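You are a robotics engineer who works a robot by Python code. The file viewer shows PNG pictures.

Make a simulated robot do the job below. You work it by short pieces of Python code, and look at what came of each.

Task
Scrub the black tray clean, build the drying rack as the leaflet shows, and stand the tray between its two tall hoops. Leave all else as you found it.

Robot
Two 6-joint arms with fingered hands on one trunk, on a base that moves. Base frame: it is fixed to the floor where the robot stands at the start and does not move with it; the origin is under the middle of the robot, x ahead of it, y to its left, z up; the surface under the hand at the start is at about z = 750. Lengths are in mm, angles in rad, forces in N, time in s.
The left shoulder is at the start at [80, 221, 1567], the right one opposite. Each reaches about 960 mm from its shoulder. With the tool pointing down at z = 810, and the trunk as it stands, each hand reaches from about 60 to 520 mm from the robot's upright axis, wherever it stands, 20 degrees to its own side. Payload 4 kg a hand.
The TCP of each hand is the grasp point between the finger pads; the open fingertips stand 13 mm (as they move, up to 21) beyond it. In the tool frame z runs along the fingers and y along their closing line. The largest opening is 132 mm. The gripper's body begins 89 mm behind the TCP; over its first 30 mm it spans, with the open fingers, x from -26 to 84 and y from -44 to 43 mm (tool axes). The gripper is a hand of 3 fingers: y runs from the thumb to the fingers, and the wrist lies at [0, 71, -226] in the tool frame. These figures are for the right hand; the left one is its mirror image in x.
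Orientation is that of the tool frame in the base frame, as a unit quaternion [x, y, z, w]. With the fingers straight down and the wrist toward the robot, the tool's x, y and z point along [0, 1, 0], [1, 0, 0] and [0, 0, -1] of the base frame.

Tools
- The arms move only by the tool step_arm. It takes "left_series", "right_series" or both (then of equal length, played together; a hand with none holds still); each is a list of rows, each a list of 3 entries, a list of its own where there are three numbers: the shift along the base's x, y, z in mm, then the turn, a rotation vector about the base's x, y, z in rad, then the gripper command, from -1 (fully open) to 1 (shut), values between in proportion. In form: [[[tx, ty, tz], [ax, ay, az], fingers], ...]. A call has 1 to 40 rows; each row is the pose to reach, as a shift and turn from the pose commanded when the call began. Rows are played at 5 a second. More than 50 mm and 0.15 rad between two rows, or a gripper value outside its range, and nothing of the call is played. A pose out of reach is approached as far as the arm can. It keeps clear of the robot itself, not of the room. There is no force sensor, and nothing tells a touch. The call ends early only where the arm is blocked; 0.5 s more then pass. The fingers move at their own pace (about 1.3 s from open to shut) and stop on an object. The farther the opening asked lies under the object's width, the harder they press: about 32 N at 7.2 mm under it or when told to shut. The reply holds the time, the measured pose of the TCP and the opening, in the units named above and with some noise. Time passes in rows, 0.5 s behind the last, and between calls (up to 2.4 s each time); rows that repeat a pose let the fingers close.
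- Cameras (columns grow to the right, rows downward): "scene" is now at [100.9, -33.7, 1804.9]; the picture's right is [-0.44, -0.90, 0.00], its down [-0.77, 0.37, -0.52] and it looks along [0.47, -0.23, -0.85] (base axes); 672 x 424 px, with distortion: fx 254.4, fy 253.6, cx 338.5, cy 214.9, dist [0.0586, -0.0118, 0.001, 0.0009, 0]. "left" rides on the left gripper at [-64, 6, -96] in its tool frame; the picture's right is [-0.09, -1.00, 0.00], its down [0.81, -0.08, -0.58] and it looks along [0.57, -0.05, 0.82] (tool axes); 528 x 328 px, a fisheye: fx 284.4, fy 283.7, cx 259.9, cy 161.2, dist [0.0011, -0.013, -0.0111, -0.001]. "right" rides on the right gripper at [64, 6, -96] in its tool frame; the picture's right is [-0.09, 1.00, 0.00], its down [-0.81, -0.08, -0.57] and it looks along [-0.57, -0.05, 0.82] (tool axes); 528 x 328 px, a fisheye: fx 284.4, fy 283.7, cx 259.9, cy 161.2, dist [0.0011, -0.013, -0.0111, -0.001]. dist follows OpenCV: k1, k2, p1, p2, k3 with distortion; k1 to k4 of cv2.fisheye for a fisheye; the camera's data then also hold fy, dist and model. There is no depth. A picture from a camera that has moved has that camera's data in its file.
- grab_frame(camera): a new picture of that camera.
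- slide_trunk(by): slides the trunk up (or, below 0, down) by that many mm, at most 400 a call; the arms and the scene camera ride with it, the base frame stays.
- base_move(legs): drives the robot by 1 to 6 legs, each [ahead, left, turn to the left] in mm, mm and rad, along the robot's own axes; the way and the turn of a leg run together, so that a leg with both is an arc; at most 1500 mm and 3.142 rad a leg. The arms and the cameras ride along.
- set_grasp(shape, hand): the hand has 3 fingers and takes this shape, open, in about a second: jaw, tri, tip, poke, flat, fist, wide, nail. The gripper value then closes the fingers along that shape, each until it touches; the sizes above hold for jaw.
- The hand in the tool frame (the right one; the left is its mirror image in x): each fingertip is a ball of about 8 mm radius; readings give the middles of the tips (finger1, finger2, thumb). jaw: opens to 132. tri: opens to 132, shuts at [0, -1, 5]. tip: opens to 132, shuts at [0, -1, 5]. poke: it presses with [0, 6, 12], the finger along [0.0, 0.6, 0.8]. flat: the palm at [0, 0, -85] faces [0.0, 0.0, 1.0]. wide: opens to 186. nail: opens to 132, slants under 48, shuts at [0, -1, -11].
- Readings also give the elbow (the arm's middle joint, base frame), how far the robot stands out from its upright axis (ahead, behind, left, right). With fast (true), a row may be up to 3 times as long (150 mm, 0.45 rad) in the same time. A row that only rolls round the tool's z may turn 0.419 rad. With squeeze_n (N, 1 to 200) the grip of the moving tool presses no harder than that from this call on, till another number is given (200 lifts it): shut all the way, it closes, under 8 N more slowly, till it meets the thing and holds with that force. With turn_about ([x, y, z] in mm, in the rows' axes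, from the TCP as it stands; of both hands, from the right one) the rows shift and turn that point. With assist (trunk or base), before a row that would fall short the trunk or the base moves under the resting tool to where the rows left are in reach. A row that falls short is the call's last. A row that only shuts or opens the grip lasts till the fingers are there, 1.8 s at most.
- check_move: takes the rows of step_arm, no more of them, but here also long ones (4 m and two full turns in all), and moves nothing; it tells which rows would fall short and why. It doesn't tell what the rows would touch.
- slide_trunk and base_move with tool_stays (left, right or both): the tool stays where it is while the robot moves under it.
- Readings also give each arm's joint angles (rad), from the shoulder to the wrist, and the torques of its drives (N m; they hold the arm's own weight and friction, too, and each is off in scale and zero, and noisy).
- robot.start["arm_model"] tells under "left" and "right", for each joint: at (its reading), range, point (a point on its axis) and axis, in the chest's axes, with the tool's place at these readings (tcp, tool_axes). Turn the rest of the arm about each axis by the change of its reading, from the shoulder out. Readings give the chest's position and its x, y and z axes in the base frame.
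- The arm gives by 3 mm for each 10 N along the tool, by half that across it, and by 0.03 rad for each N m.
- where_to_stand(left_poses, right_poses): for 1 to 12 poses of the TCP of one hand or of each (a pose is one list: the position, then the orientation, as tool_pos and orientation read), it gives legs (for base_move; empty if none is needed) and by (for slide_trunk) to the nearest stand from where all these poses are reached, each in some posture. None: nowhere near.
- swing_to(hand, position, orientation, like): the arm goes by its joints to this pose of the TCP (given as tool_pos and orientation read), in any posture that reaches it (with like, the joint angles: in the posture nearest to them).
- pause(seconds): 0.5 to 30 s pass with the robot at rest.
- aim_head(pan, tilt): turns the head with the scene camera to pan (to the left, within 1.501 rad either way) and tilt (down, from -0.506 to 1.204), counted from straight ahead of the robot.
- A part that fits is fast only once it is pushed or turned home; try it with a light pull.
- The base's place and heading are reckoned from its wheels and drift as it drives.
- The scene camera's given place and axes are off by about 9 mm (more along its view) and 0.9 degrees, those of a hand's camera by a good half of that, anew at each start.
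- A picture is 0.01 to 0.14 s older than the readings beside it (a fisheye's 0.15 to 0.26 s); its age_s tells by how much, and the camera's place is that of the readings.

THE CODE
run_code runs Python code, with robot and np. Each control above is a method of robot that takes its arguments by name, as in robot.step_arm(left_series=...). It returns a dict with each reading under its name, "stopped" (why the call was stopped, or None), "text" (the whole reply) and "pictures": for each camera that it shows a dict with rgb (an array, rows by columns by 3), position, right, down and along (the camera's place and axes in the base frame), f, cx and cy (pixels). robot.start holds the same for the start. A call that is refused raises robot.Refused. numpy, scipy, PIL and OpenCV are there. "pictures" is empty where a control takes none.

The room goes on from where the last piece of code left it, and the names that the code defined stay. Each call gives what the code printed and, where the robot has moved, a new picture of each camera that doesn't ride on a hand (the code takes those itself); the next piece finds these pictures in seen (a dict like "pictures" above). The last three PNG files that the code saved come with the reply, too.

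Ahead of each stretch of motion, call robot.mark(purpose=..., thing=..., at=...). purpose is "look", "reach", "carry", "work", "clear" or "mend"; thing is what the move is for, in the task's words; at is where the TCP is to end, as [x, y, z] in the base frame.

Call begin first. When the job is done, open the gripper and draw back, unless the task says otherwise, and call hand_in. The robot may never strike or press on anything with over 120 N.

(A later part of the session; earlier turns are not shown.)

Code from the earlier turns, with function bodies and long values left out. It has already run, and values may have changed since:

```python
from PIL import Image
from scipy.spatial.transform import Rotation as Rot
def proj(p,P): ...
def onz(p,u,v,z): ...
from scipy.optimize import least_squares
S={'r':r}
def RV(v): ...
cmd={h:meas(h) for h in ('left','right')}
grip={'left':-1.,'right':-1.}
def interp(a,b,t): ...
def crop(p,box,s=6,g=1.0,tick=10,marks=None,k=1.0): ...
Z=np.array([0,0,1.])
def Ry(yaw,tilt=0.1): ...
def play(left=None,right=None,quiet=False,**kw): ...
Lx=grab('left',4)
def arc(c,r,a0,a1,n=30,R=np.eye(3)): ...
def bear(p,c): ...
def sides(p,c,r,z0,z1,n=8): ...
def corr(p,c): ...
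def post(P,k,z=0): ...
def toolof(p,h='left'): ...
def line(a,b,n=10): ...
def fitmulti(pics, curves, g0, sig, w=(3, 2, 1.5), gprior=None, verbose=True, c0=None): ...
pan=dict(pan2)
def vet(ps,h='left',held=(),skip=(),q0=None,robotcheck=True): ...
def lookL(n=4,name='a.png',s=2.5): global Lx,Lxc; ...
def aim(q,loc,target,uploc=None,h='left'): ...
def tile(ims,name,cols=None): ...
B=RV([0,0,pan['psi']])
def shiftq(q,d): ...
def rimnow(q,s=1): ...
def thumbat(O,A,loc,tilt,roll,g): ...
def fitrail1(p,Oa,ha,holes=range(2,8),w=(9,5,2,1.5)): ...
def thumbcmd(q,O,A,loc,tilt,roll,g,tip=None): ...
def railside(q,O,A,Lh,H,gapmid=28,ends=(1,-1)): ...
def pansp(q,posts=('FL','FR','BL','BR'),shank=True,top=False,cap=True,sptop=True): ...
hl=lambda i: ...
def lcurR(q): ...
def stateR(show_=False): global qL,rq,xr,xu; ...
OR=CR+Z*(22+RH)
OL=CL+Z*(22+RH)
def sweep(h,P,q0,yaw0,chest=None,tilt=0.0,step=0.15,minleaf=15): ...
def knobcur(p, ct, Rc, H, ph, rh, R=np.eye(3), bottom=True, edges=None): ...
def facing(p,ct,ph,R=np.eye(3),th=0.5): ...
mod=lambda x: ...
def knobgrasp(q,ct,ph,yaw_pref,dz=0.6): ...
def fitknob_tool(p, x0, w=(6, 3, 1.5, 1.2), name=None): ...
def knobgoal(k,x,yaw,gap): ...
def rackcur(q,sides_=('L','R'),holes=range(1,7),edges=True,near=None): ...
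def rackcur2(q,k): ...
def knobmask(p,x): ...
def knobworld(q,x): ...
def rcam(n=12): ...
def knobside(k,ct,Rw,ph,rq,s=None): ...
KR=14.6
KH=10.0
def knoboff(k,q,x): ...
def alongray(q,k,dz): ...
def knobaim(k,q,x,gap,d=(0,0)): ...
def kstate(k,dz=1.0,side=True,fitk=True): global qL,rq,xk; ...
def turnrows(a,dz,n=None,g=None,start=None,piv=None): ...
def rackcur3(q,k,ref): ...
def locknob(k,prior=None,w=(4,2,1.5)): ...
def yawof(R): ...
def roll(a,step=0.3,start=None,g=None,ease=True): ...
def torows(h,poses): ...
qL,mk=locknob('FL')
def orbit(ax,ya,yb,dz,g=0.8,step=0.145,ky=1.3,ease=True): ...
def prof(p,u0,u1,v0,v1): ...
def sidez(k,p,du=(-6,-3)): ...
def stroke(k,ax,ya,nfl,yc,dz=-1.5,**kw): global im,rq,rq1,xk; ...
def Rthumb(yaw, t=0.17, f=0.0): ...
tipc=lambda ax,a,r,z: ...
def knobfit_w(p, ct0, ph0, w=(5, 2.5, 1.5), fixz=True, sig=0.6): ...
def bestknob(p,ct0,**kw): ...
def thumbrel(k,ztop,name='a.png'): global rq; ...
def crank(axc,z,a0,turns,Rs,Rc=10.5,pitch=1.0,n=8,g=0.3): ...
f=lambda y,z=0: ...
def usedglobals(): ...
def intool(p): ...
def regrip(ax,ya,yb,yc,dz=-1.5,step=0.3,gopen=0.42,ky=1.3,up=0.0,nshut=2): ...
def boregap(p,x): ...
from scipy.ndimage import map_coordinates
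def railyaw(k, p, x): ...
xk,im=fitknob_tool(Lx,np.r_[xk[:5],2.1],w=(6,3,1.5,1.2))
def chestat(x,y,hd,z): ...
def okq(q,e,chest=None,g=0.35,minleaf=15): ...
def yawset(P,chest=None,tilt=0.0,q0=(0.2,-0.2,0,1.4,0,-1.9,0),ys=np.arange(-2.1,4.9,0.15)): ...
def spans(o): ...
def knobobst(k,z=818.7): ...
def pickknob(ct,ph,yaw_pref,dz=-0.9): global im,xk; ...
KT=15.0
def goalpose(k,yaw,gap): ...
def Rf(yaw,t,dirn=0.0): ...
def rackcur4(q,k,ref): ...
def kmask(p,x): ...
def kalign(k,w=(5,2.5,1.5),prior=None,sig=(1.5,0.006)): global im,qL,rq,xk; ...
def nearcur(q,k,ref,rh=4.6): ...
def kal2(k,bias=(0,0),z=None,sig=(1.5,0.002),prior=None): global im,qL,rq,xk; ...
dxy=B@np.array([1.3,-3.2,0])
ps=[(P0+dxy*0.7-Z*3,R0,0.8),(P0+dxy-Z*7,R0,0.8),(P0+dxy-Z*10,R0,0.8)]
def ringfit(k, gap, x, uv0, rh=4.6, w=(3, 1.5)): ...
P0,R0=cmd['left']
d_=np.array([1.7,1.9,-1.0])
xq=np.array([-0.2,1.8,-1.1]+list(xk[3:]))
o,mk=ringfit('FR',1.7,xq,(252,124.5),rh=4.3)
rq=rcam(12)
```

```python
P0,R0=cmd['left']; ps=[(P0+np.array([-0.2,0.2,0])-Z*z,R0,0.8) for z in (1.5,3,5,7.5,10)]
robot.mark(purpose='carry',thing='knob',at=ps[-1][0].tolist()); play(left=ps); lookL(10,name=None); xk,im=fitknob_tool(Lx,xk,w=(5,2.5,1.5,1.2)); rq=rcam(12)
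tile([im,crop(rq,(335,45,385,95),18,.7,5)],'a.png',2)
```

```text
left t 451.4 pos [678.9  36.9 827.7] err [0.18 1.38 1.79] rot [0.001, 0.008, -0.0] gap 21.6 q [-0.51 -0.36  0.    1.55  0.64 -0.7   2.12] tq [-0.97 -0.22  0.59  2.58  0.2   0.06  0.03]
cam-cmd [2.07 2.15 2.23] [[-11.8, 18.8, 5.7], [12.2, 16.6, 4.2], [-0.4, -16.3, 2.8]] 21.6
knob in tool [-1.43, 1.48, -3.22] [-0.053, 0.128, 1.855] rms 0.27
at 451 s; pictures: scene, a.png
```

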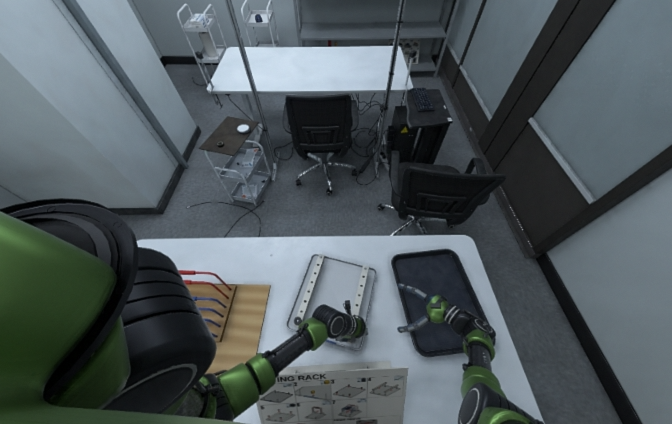

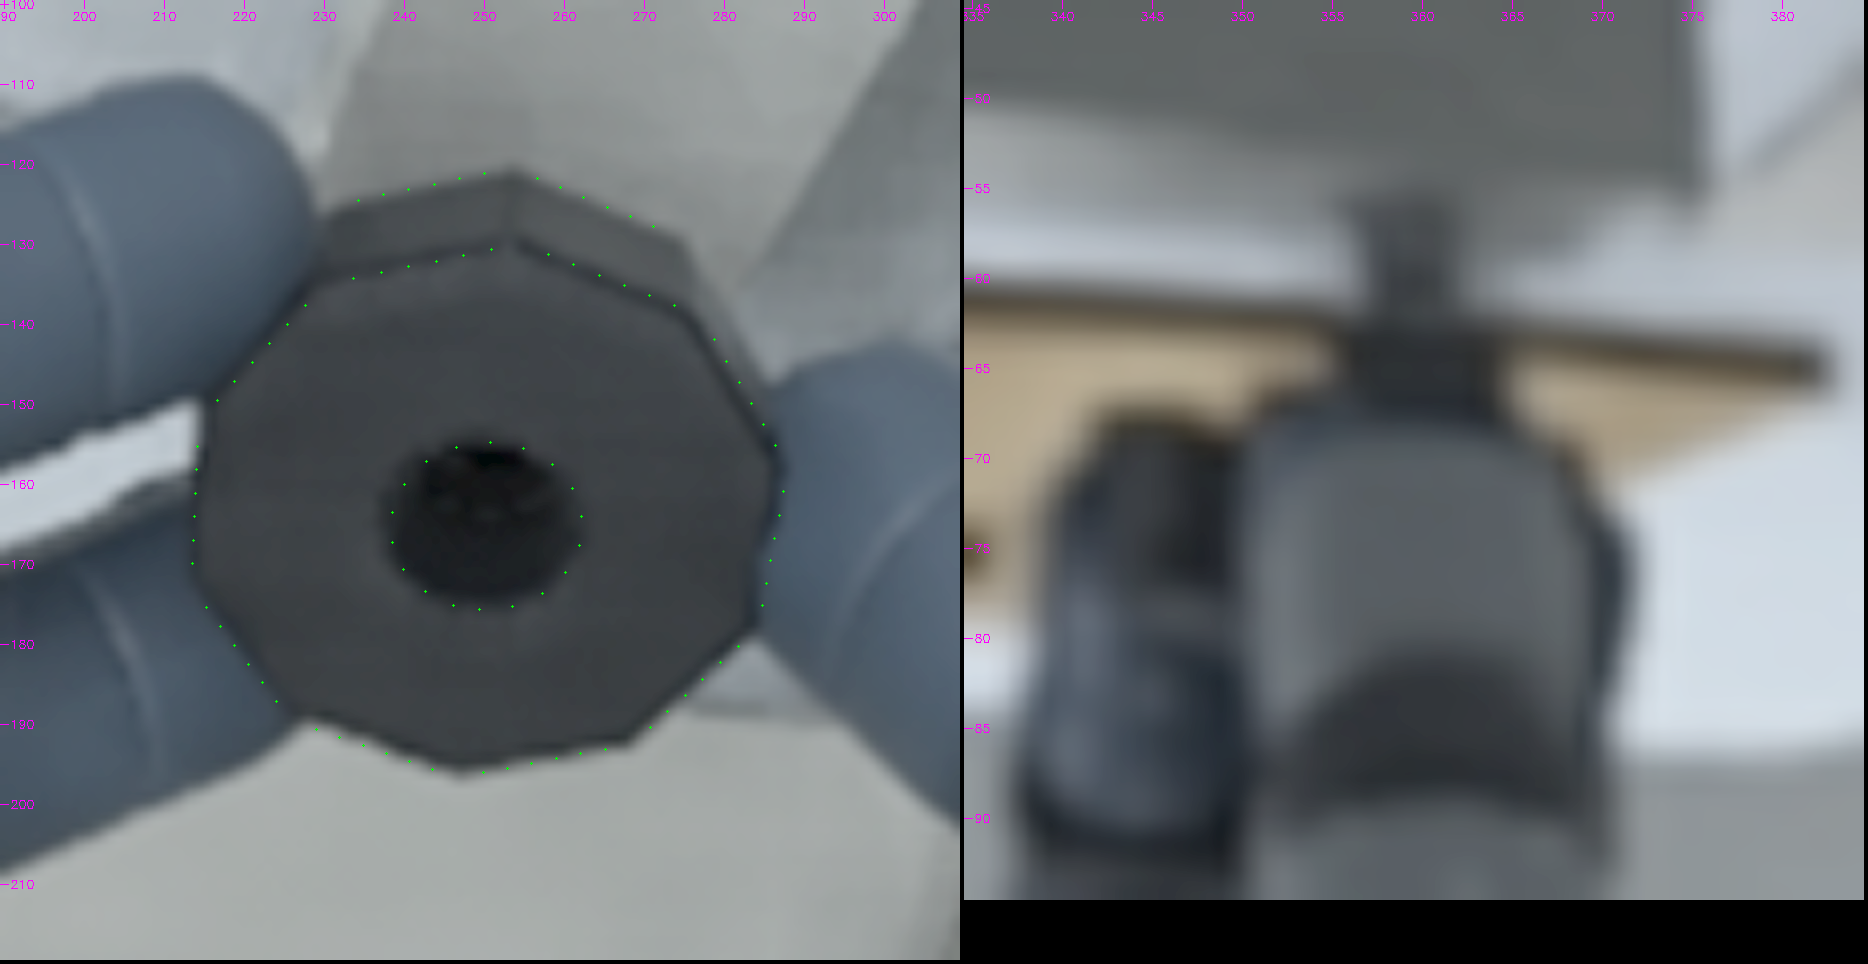

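```python
print(S['r']['t'],cmd['left'][0],grip)
lookL(10,name=None); rq=rcam(16); xk,im=fitknob_tool(Lx,xk,w=(5,2.5,1.5,1.2))
P_,T_t=toolof(Lxc); ct,Rw=knobworld(Lxc,xk); print('top',ct,'up',B.T@Rw[:,2],'hub bottom - post top',B.T@(ct-Rw[:,2]*KT-post(pan,'FR',pan['h'])))
mk=[]
for t in S['r']['left_fingertips']:
    X=P_+T_t@np.array(t); u,v=proj(rq,X)[0]; r=7.5*284/np.linalg.norm(X-rq['position']); mk+=[(u+r*np.cos(a),v+r*np.sin(a)) for a in np.linspace(0,6.2,24)]; print('tip',round(u,1),round(v,1),round(r,1))
mk+=[x for C in knobcur(rq,ct,KR,KH,xk[5],0,Rw) for x in proj(rq,C)]; mk+=list(proj(rq,arc(ct-Rw[:,2]*KT,6.5,0,6.2,20,Rw)))
tile([crop(rq,(335,45,385,95),18,.6,5,marks=mk),crop(rq,(335,45,385,95),18,.5,5),crop(Lx,(150,0,370,220),4.1,.85,20)],'a.png',2)
```

```text
451.4 [678.72  35.52 825.91] {'left': 0.8, 'right': np.float64(-1.0)}
cam-cmd [2.07 2.15 2.23] [[-11.8, 18.8, 5.7], [12.2, 16.6, 4.2], [-0.4, -16.3, 2.8]] 21.6
knob in tool [-1.41, 1.47, -3.16] [-0.052, 0.131, 1.858] rms 0.27
top [681.96  39.34 831.29] up [ 0.15 -0.    0.99] hub bottom - post top [ 2.75  0.31 -0.45]
tip 344.2 73.5 6.5
tip 365.3 75.8 6.5
tip 357.7 72.9 7.2
at 451 s; pictures: a.png
```

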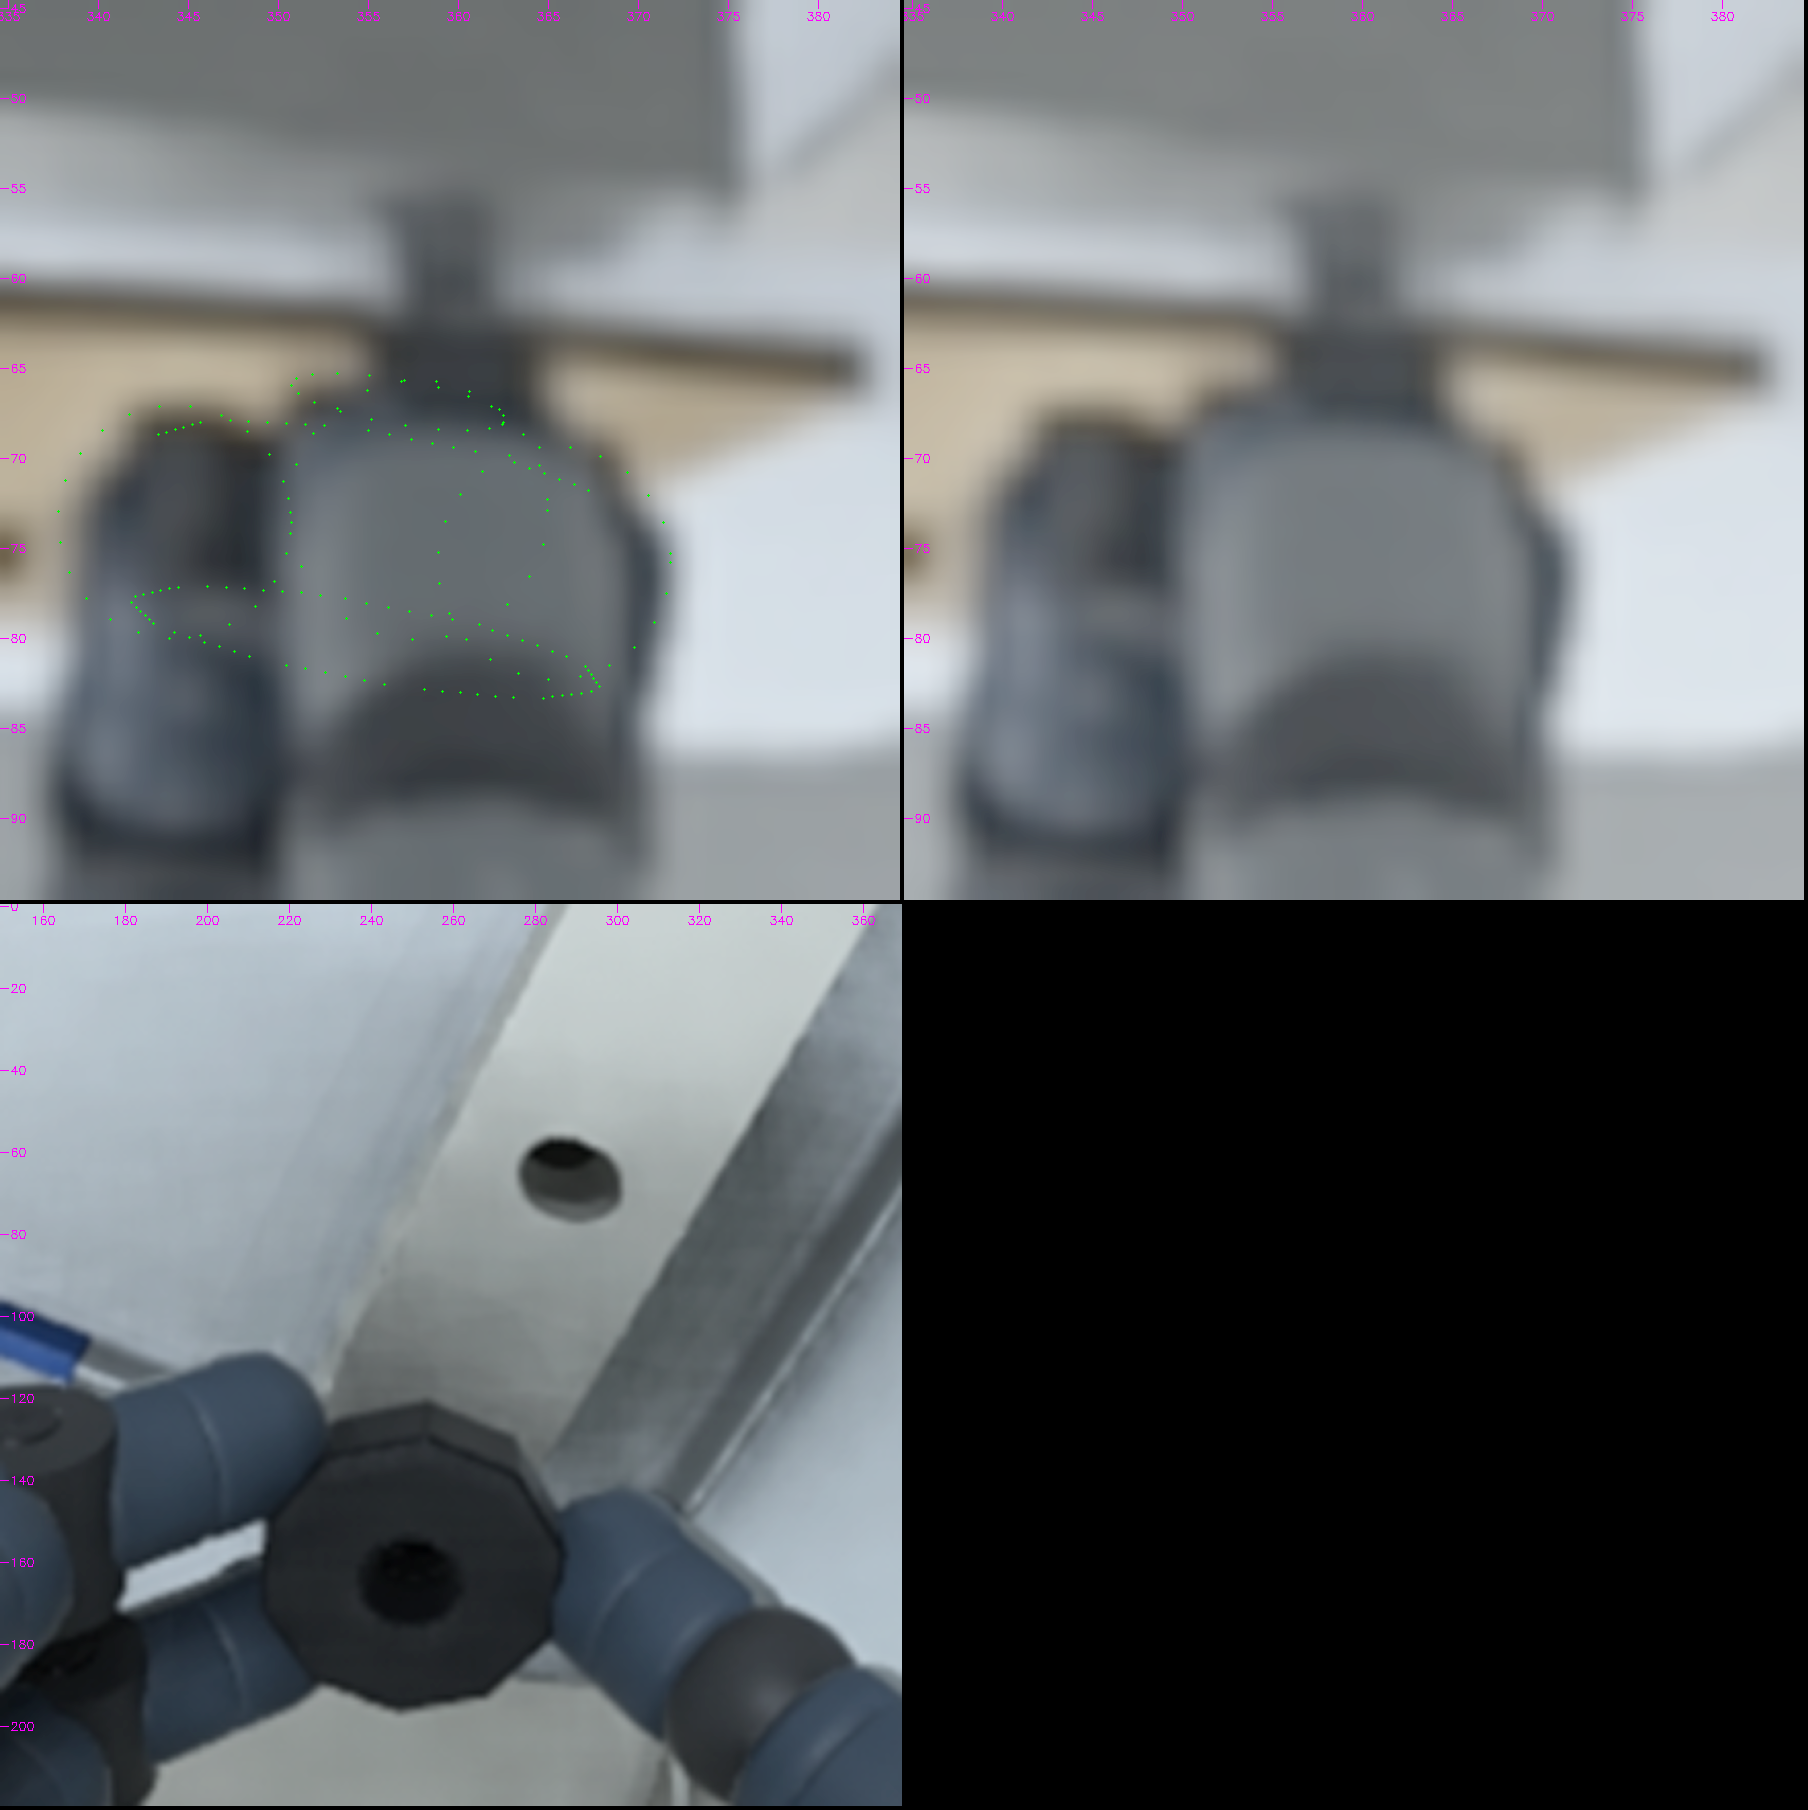

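```python
P0,R0=cmd['left']; up=RV([xk[3],xk[4],0])@np.array([0,0,-1.]); up[1]*=0.5; up/=np.linalg.norm(up)
Pn,Rn_=aim(Lxc,xk[:3]-up*KT,post(pan,'FR',pan['h']+3)+B@np.array([-0.3,0,0]),up); Pn=Pn+np.array([0.8,0,4.6]); print(Pn-P0,Rot.from_matrix(Rn_@R0.T).as_rotvec())
ps=[(P0+Z*5.5,R0,0.8),(0.5*(P0+Z*7+Pn),interp((P0,R0,0),(Pn,Rn_,0),.5)[1],0.8),(Pn,Rn_,0.8)]
def sideover(k,q=None,name='a.png',s=25):
    global rq,xk,im
    q=q or Lxc; rq=rcam(16); P_,T_t=toolof(q); ct,Rw=knobworld(q,xk); print('up',np.round(B.T@Rw[:,2],3),'hub bottom - post top',np.round(B.T@(ct-Rw[:,2]*KT-post(pan,k,pan['h'])),2)); mk=[]
    for t in S['r']['left_fingertips']:
        X=P_+T_t@np.array(t); u,v=proj(rq,X)[0]; r=7.5*284/np.linalg.norm(X-rq['position']); mk+=[(u+r*np.cos(a),v+r*np.sin(a)) for a in np.linspace(0,6.2,16)]
    mk+=[x for C in knobcur(rq,ct,KR,KH,xk[5],0,Rw)+sides(rq,post(pan,k),3.6,804,816.9,5) for x in proj(rq,C)]; mk+=list(proj(rq,arc(ct-Rw[:,2]*KT,6.5,0,6.2,20,Rw)))
    u,v=proj(rq,post(pan,k,61))[0]; s=s if k[1]=='R' else 16; bx=(u-s,v-s,u+s,v+s)
    return [crop(rq,bx,int(460/s),.6,5,marks=mk),crop(rq,bx,int(460/s),.5,5)]
if vet(ps,skip=('postFR','railR')):
    robot.mark(purpose='mend',thing='knob',at=Pn.tolist()); play(left=ps); lookL(10,name=None); xk,im=fitknob_tool(Lx,xk,w=(5,2.5,1.5,1.2))
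    tile(sideover('FR')+[crop(Lx,(150,0,370,220),4.1,.85,20),im],'a.png',2)
```

```text
[-3.95  0.74  8.09] [-0.01 -0.14 -0.  ]
left rows 3 worst err 0.0 max jump 0.1 end [-0.65 -0.42  0.    1.6   0.47 -0.52  2.26] min [-0.65 -0.42  0.    1.57  0.47 -0.7   2.14] max [-0.52 -0.36  0.    1.6   0.62 -0.52  2.26]
  leaf 18 arms 101 {} every row is in reach
left t 452.6 pos [673.6  38.2 832.3] err [-1.16  1.94 -1.69] rot [-0.001, 0.007, 0.002] gap 22.3 q [-0.64 -0.43  0.    1.6   0.49 -0.52  2.24] tq [-0.58  0.13  0.61  5.14  0.04  0.5  -0.05]
cam-cmd [ 1.24  3.   -0.91] [[-11.8, 18.8, 5.7], [11.4, 18.1, 5.7], [0.4, -17.5, 2.9]] 22.3
knob in tool [-0.91, 1.55, -2.13] [0.002, 0.116, 1.858] rms 0.28
up [-0.02  0.02  1.  ] hub bottom - post top [-0.49  0.41  3.38]
at 453 s; pictures: scene, a.png
```

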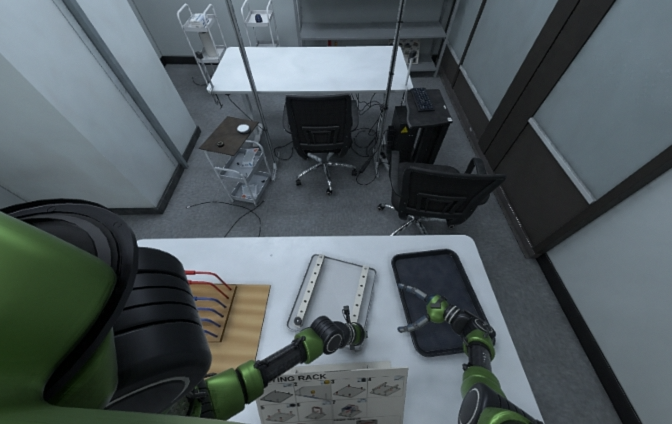

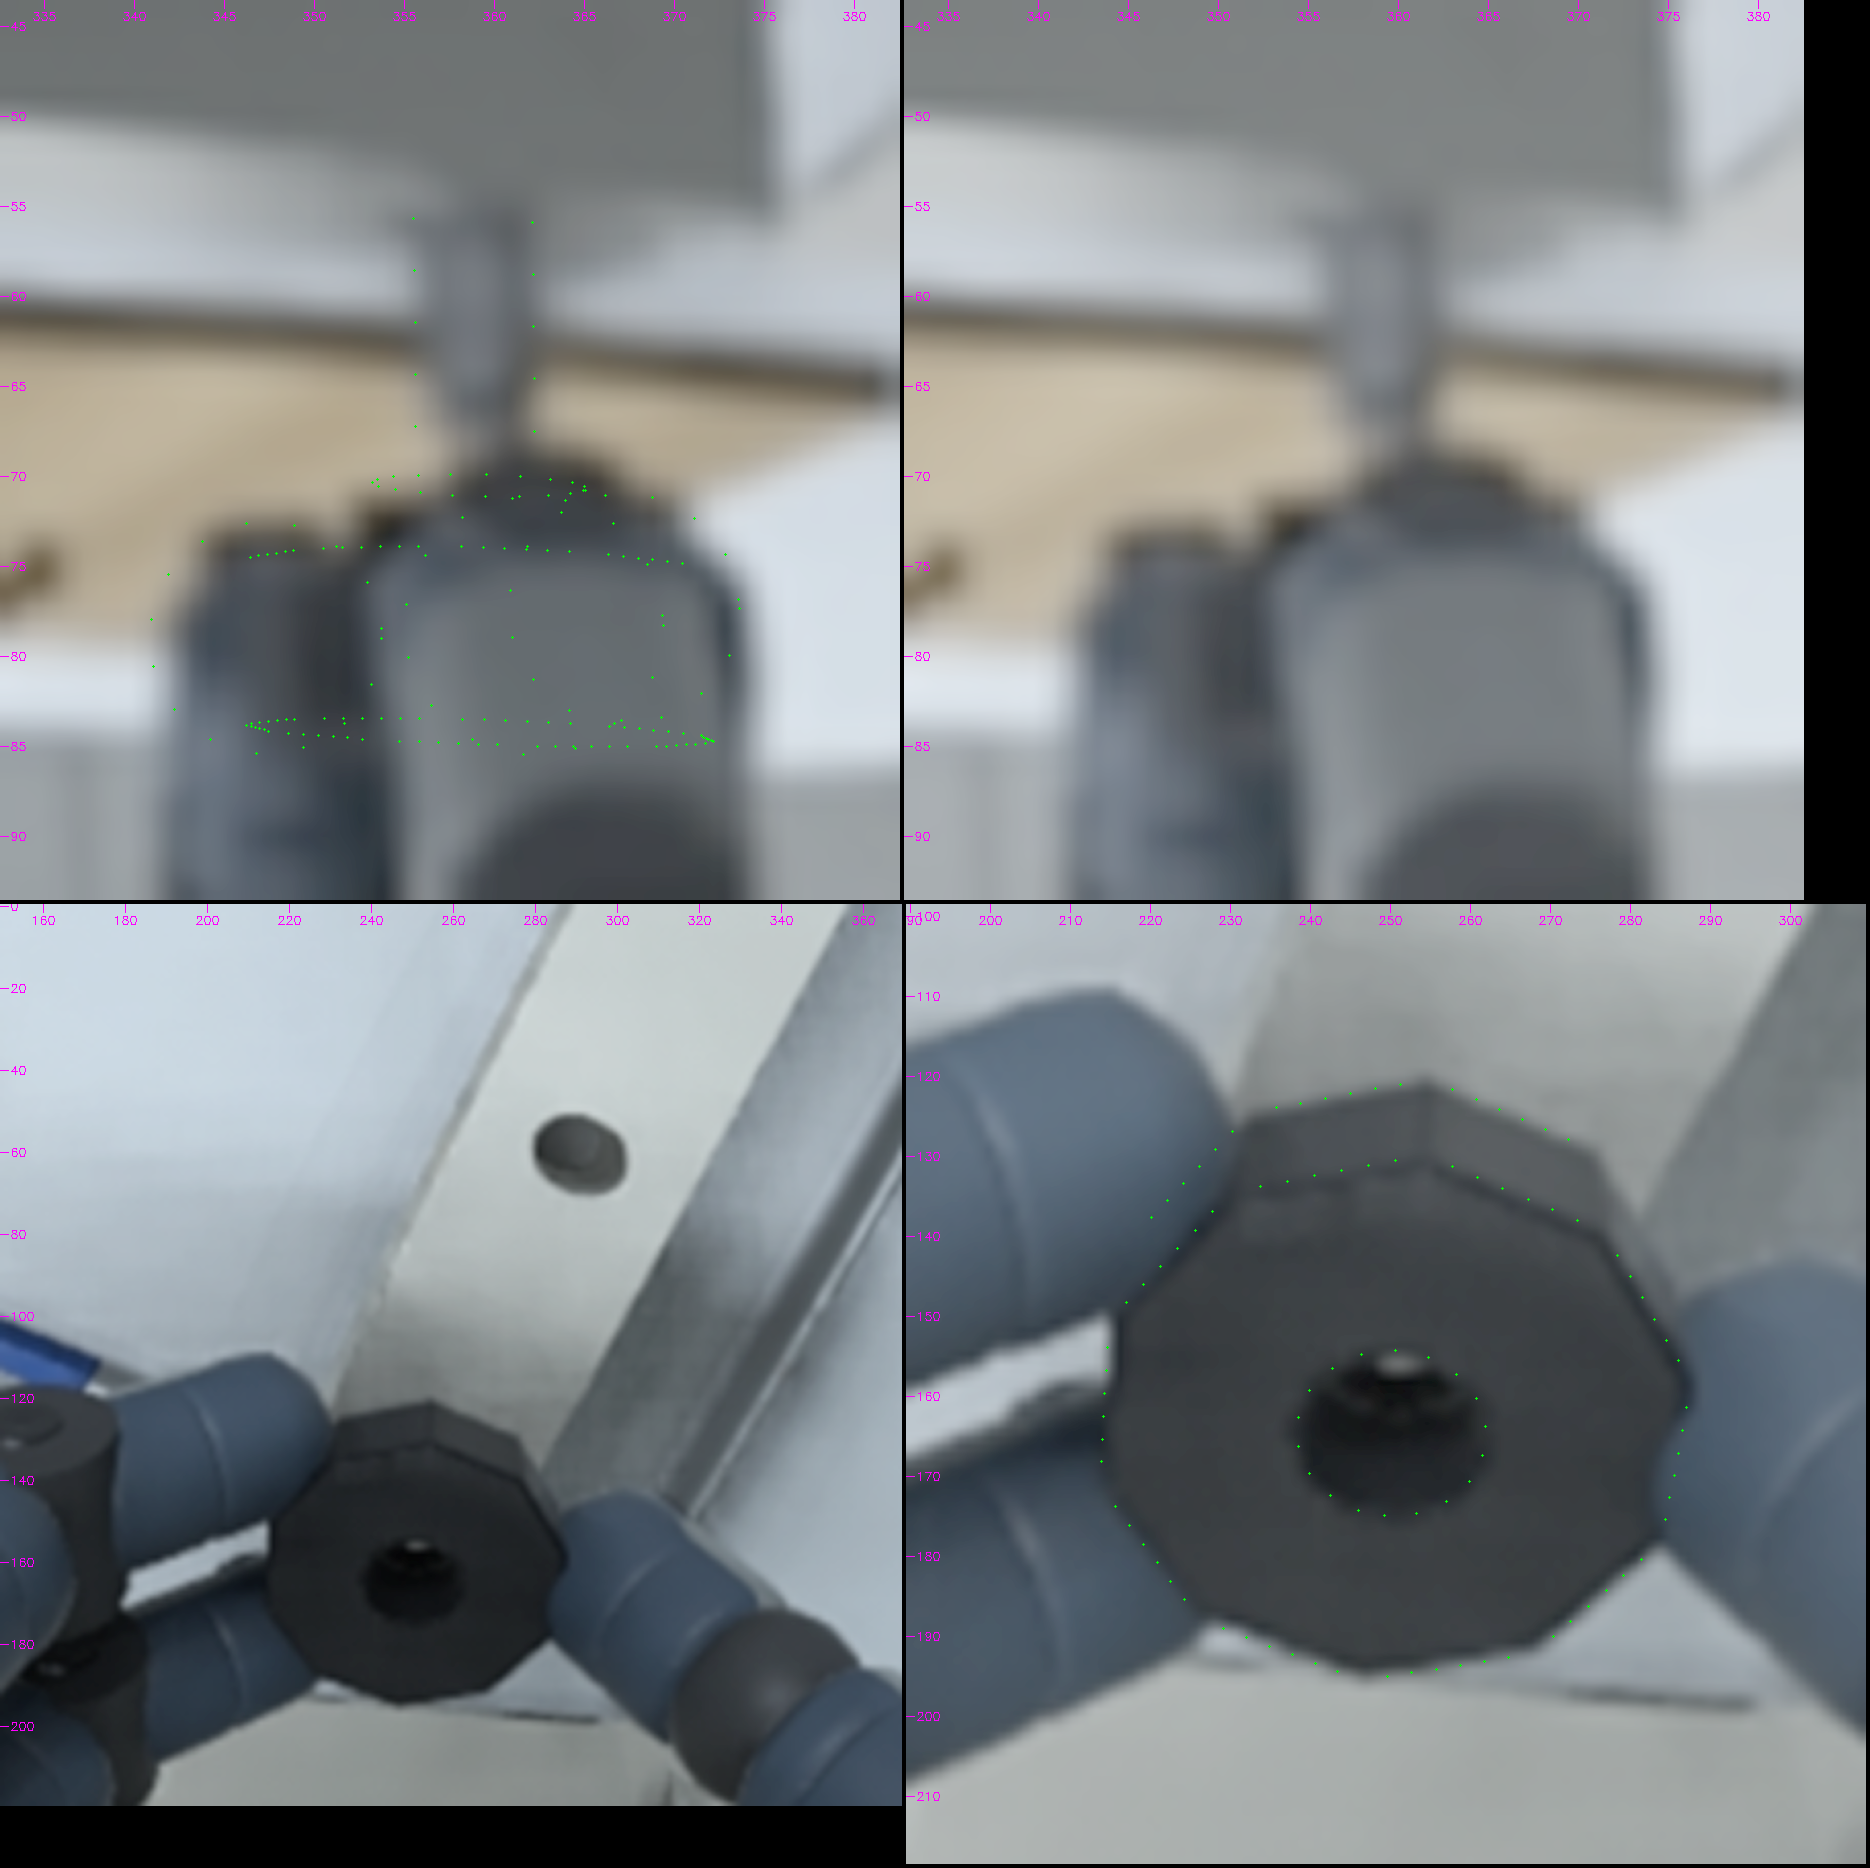

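```python
def holecur(q,k,ref):
    r=dict(q); r['position']=ref; O=OL if k[1]=='L' else OR; loc=B.T@(ref-O); o=rackcur(r,sides_=(k[1],),edges=False); x0=-150 if k[0]=='F' else -20
    for sg in (1,-1):
        if sg*loc[1]<=13 or sg*loc[1]>40: o.append(line(O+B@[x0,sg*12.95,0],O+B@[x0+170,sg*12.95,0],60))
    return o
def holefit(k,gap=None,w=(4,2,1.5)):
    g_,cc,v=fitmulti([(Lxc,kmask(Lx,xk))],lambda g,i,q:holecur(q,k,Lxc['position']),[],(1.5,0.002),w=w); q=v[0][0]; q['cmd']=Lxc['cmd']; print(np.round(cc[0],4).tolist()); o=knoboff(k,q,xk)
    if gap is not None: q=alongray(q,k,gap-o[2]); q['cmd']=Lxc['cmd']; o=knoboff(k,q,xk)
    return q,o,v[0][1]
q_,o,mk=holefit('FR',4.2); Image.fromarray(crop(q_,(200,0,380,150),8,.9,10,marks=mk)).save('a.png')
```

```text
rms 0.53 n [41]
[-1.8198, 0.9135, -1.9558, 0.0002, 0.0002, 0.0]
knob bottom - post top (fwd,left,up) [-2.48  0.97  1.43] up [-0.024, 0.023, 0.999]
knob bottom - post top (fwd,left,up) [-1.5   1.49  4.2 ] up [-0.024, 0.023, 0.999]
at 453 s; pictures: a.png
```

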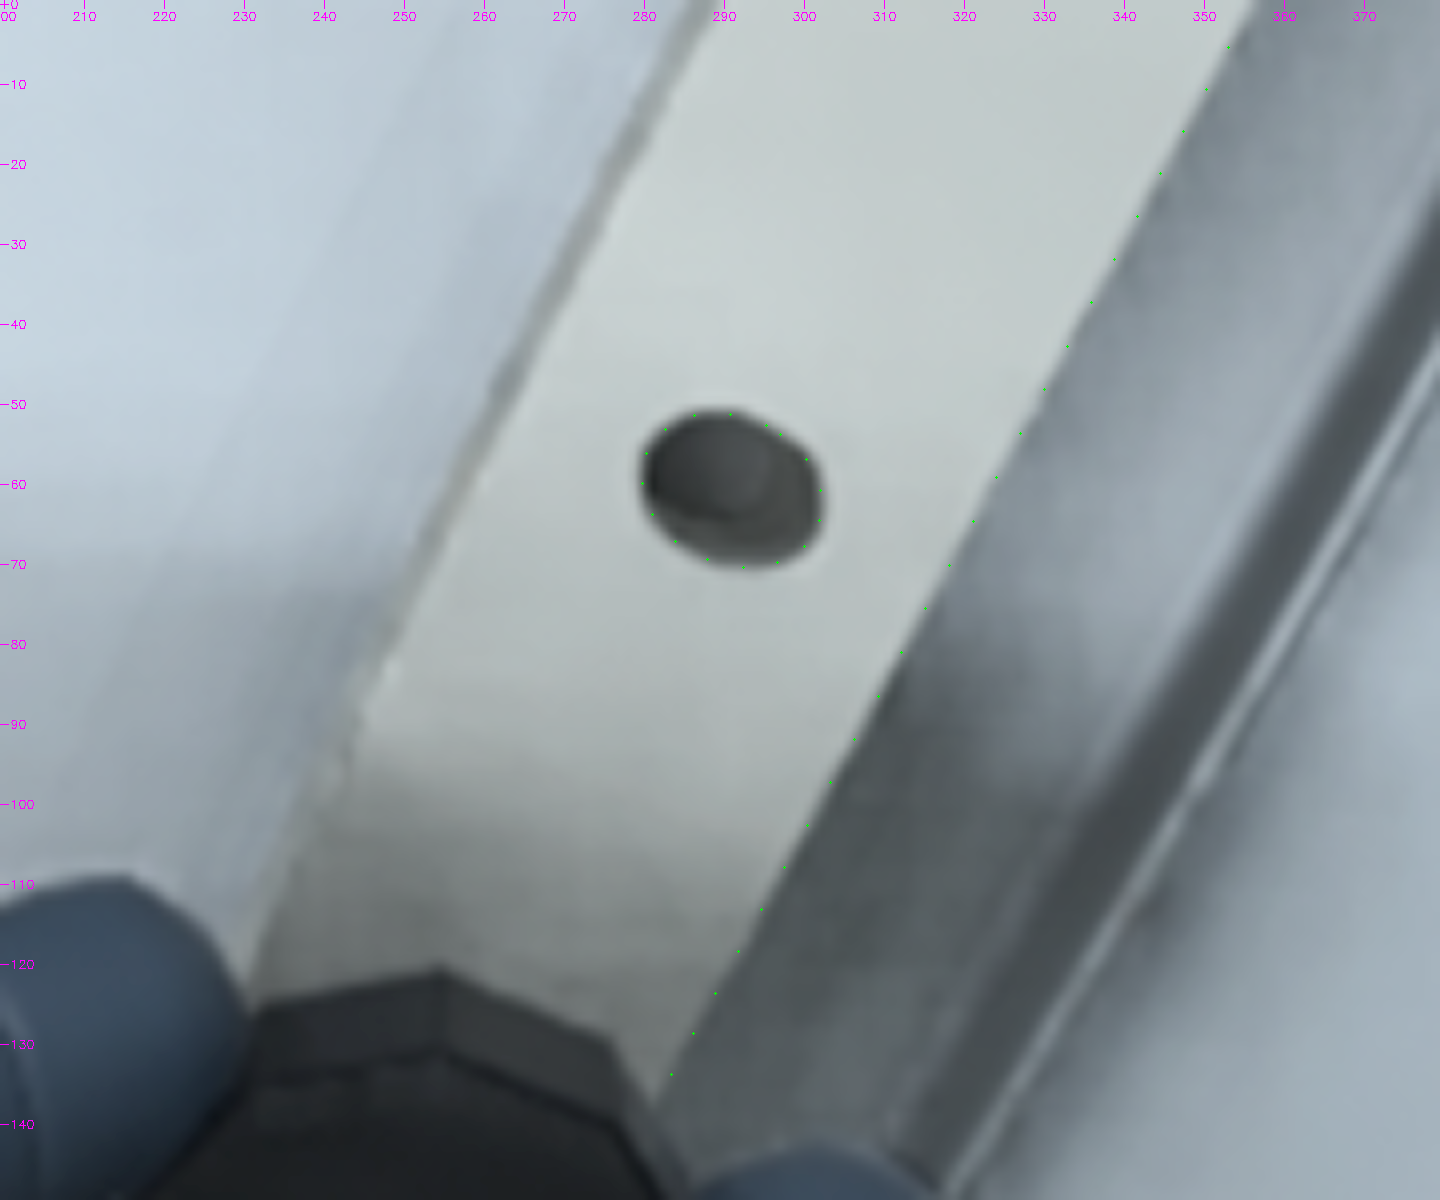

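```python
KT=13.6
p2=corr(qL,-np.array([-0.88,-1.54,5.13,0.0299,-0.0008,-0.0005])); x2=np.array([-0.12,1.88,-0.93,0.031,0.043,1.88])
g_,cc,v=fitmulti([(p2,kmask(p2,x2))],lambda g,i,q:holecur(q,'FR',p2['position']),[],(1.5,0.002),w=(4,2,1.5)); q2=v[0][0]; print(np.round(cc[0],4).tolist()); o2=knoboff('FR',q2,x2)
q2=alongray(q2,'FR',5.0-o2[2]); o2=knoboff('FR',q2,x2)
rb=B.T@(np.array(onz(q2,250.0,124.1,OR[2])).ravel()-post(pan,'FR')); print('ring - model post',rb[:2],'so knob-post in that picture',o2[:2]-rb[:2])
q_,o,mk=holefit('FR',4.9); print('now',o[:2]-rb[:2])
```

```text
rms 0.49 n [40]
[-1.9992, 1.3179, 0.6113, 0.0001, 0.0002, -0.0]
knob bottom - post top (fwd,left,up) [-0.82 -2.04  5.06] up [0.038, 0.044, 0.998]
knob bottom - post top (fwd,left,up) [-0.85 -2.05  5.  ] up [0.038, 0.044, 0.998]
ring - model post [ 0.15 -0.28] so knob-post in that picture [-1.   -1.77]
rms 0.53 n [41]
[-1.8198, 0.9135, -1.9558, 0.0002, 0.0002, 0.0]
knob bottom - post top (fwd,left,up) [-2.51  1.    2.83] up [-0.024, 0.023, 0.999]
knob bottom - post top (fwd,left,up) [-1.78  1.39  4.9 ] up [-0.024, 0.023, 0.999]
now [-1.93  1.67]
at 453 s; pictures: none, as the robot has not moved
```

```python
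P0,R0=cmd['left']; d_=B@np.array([1.0,-1.4,0]); ps=[(P0+d_-Z*1.6,R0,0.8),(P0+d_-Z*3.2,R0,0.8)]
robot.mark(purpose='mend',thing='knob',at=ps[-1][0].tolist()); play(left=ps); lookL(10,name=None); xk,im=fitknob_tool(Lx,xk,w=(5,2.5,1.5,1.2))
q_,o,mk=holefit('FR',1.9); print('now',o[:2]-rb[:2]); tile(sideover('FR',q_),'a.png',2)
```

```text
left t 453.4 pos [675.9  36.  830.7] err [ 0.42  1.31 -0.09] rot [-0.001, 0.009, 0.002] gap 22.3 q [-0.64 -0.42  0.    1.59  0.5  -0.52  2.24] tq [-0.61  0.76  0.54  4.82  0.19  0.51 -0.09]
cam-cmd [ 1.93  2.62 -0.5 ] [[-11.8, 18.8, 5.7], [11.4, 18.1, 5.7], [0.4, -17.5, 2.9]] 22.3
knob in tool [-0.84, 1.53, -1.99] [0.007, 0.117, 1.865] rms 0.28
rms 0.57 n [40]
[-2.292, 1.3514, -0.9023, 0.0002, 0.0001, -0.0002]
knob bottom - post top (fwd,left,up) [-1.35 -0.37  0.94] up [-0.024, 0.026, 0.999]
knob bottom - post top (fwd,left,up) [-1.  -0.2  1.9] up [-0.024, 0.026, 0.999]
now [-1.15  0.08]
up [-0.02  0.03  1.  ] hub bottom - post top [-1.  -0.2  1.9]
at 453 s; pictures: scene, a.png
```

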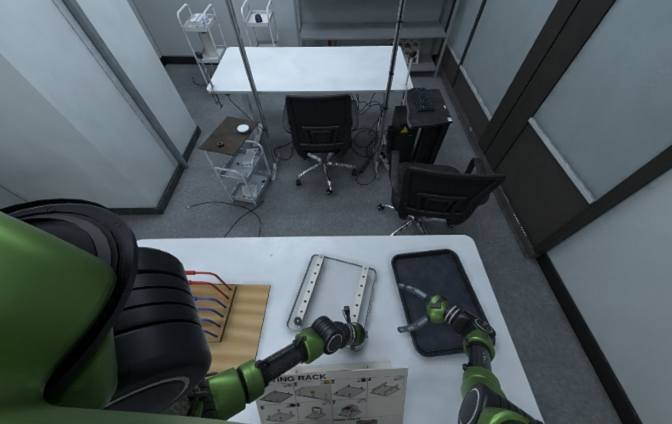

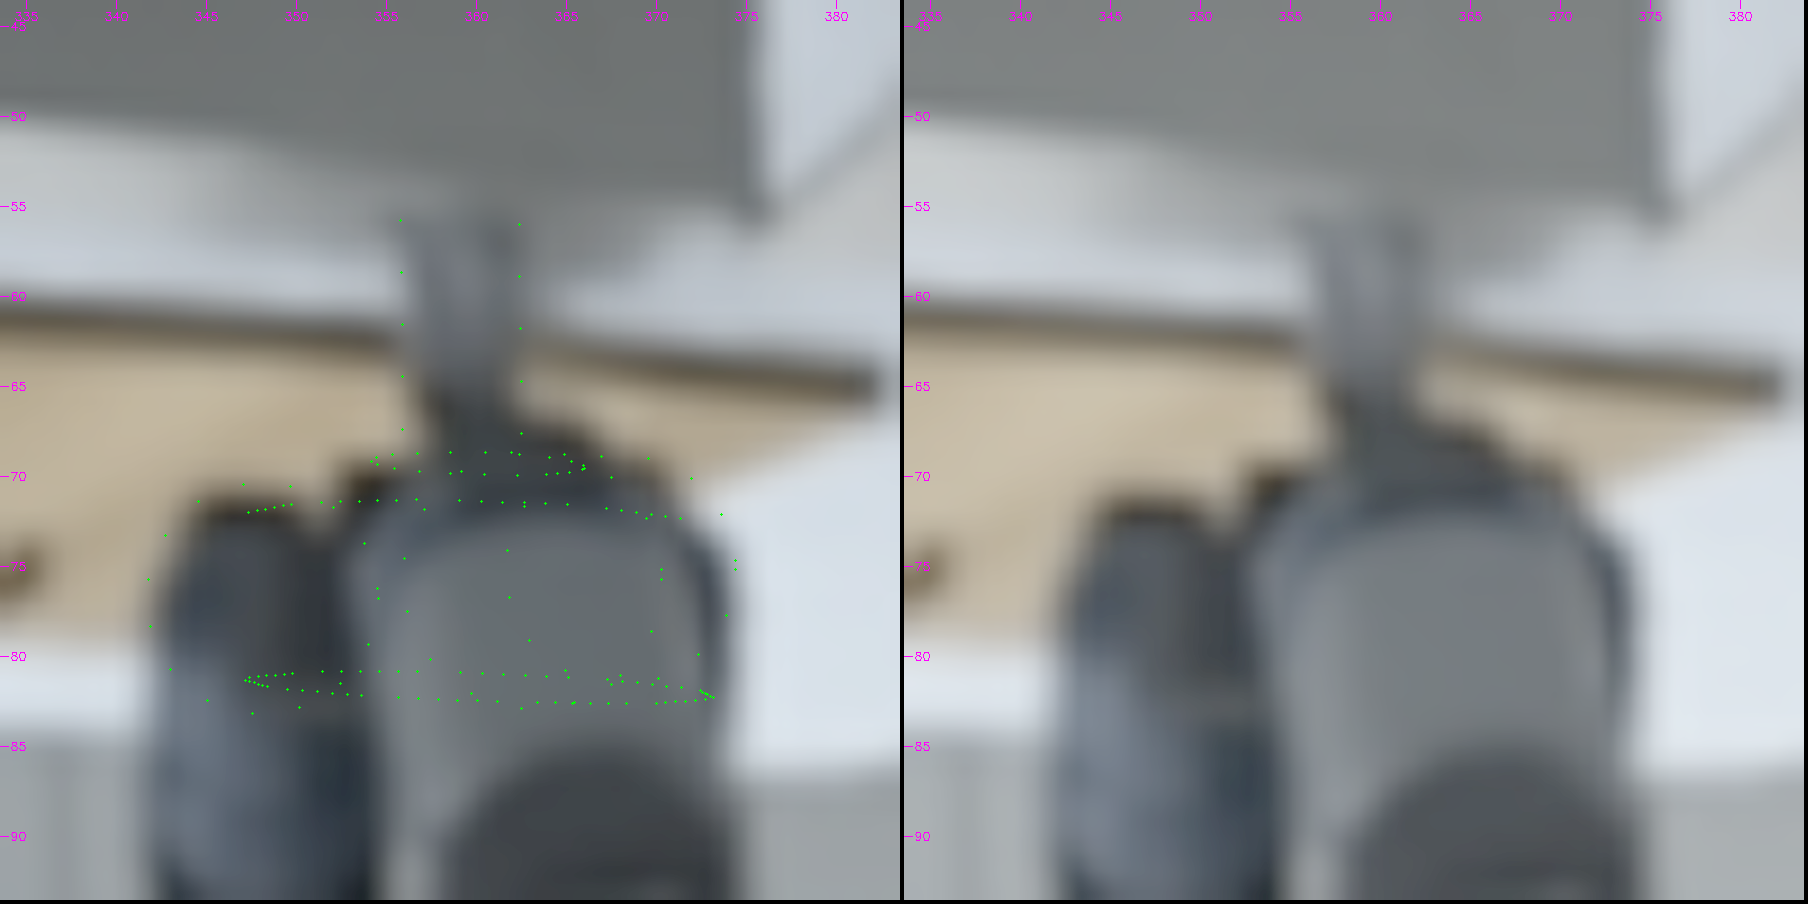

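```python
P0,R0=cmd['left']; d_=B@np.array([0.6,0,0]); ps=[(P0+d_-Z*z,R0,0.8) for z in (1.5,3,4.5,6)]
robot.mark(purpose='carry',thing='knob',at=ps[-1][0].tolist()); play(left=ps); lookL(10,name=None); xk,im=fitknob_tool(Lx,xk,w=(5,2.5,1.5,1.2))
q_,o,mk=holefit('FR'); tile(sideover('FR',q_),'a.png',2)
```

```text
left t 454.6 pos [675.2  35.5 824.2] err [-0.86  0.92 -0.59] rot [-0.001, 0.007, 0.002] gap 22.3 q [-0.65 -0.41  0.    1.56  0.51 -0.5   2.23] tq [-0.37  1.7   0.53  5.11  0.21  0.75 -0.15]
cam-cmd [0.13 0.71 0.15] [[-11.8, 18.8, 5.7], [11.4, 18.1, 5.7], [0.4, -17.5, 2.9]] 22.3
knob in tool [-0.87, 1.63, -2.1] [-0.002, 0.133, 1.864] rms 0.27
rms 0.51 n [39]
[-0.4403, 2.2751, -0.9201, 0.0002, 0.0001, 0.0]
knob bottom - post top (fwd,left,up) [-0.76 -1.21 -4.32] up [-0.005, 0.024, 1.0]
up [-0.01  0.02  1.  ] hub bottom - post top [-0.76 -1.21 -4.32]
at 455 s; pictures: scene, a.png
```

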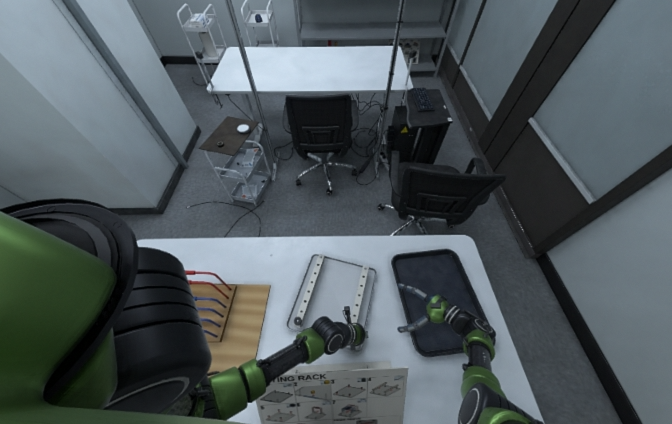

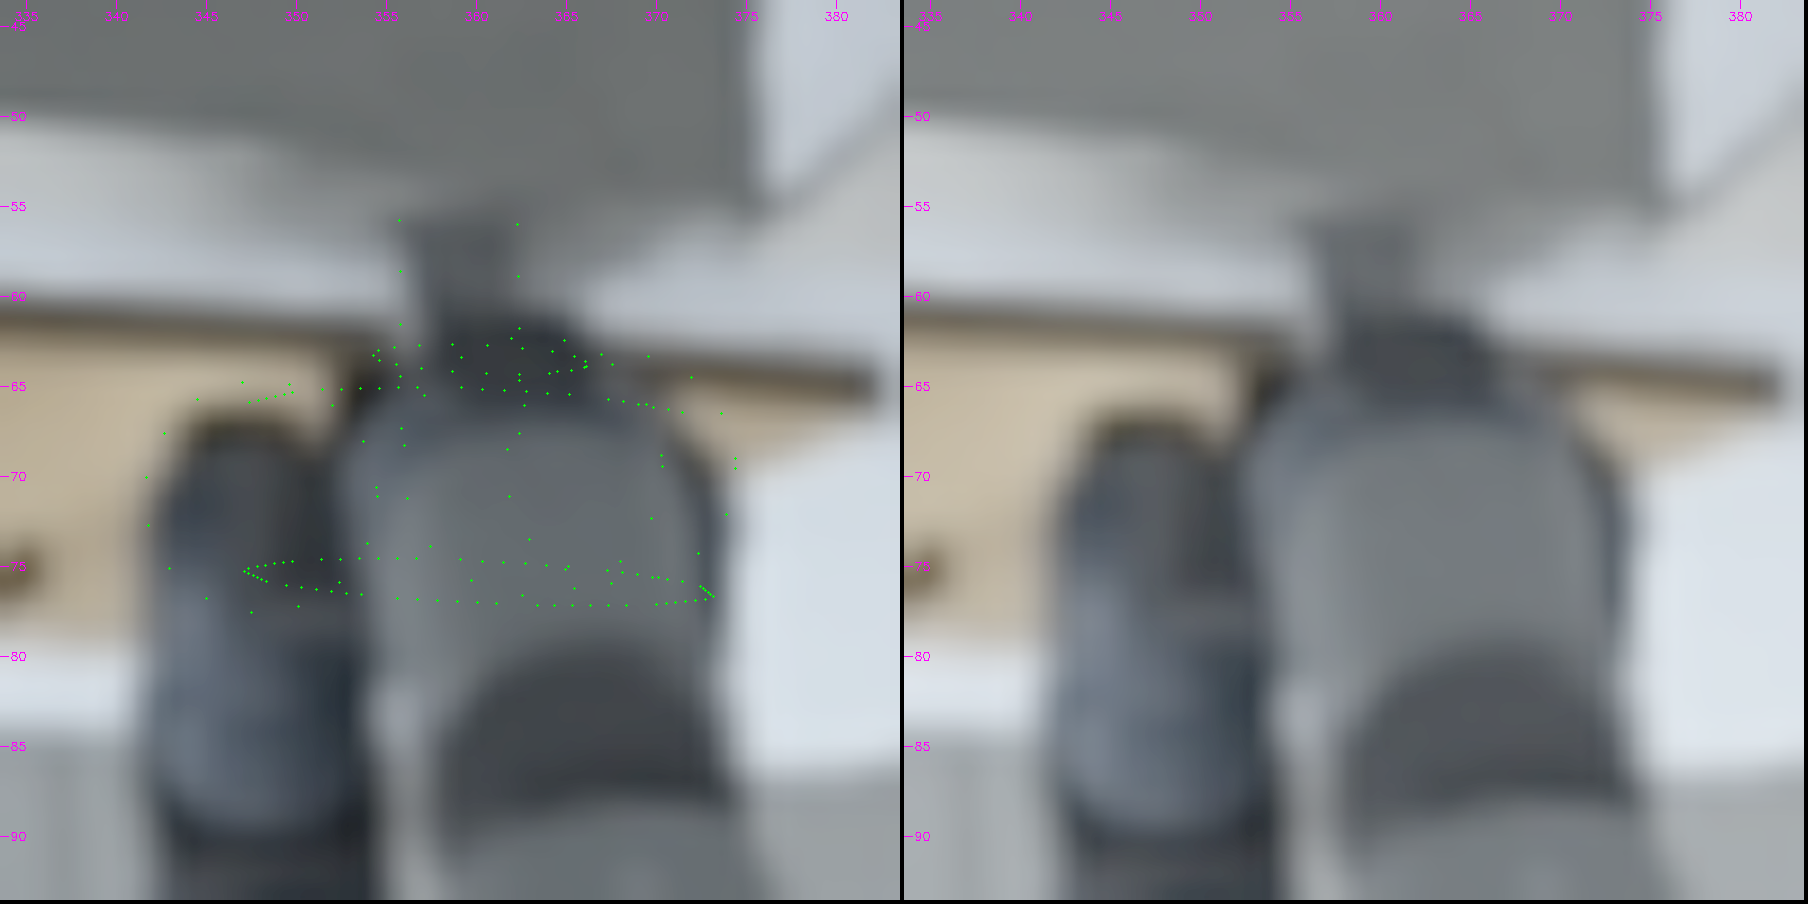

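```python
P0,R0=cmd['left']; axF=np.array([676.5,37.2,824.3]); fa=lambda ax,y,z=0:ax+Z*z-Ry(y,0)@np.array([0,1.3,0]); yb=3.28
ps=[(P0-Z*2,R0,0.8),(P0-Z*4,R0,0.8),(P0-Z*4,R0,0.42),(0.5*(P0-Z*3+fa(axF,yb)),interp((P0,R0,0),(P0,Ry(yb,0),0),.5)[1],0.42),(fa(axF,yb),Ry(yb,0),0.42),(fa(axF,yb),Ry(yb,0),0.8)]+orbit(axF-Z*1.2,yb,-0.27,-1.5,step=0.33)
def kview(k,name='a.png'):
    global xk,im,rq
    lookL(8,name=None); im0=im; xk,im=fitknob_tool(Lx,np.r_[0,1.2,-0.3,0,0,xk[5]],w=(6,3,1.5,1.2)); rq=rcam(8); u,v=proj(rq,post(pan,k,58))[0]; s=25 if k[1]=='R' else 18
    try: d=boregap(Lx,xk)
    except Exception as e: d=None; print('no bore edge')
    tile([im,crop(rq,(u-s,v-s,u+s,v+s),int(460/s),.6,5)],name,2); return d
if vet(ps,skip=('postFR','railR')):
    robot.mark(purpose='work',thing='knob',at=ps[-1][0].tolist()); play(left=ps,squeeze_n=10); kview('FR')
```

```text
left rows 18 worst err 0.0 max jump 0.3 end [-0.86 -0.08  0.    1.3  -0.45 -1.76 -0.68] min [-0.86 -0.4   0.    1.24 -0.45 -1.91 -0.68] max [-0.42 -0.03  0.    1.55  0.76 -0.48  2.24]
  leaf 12 arms 77 {} every row is in reach
at 455 s; pictures: scene
```

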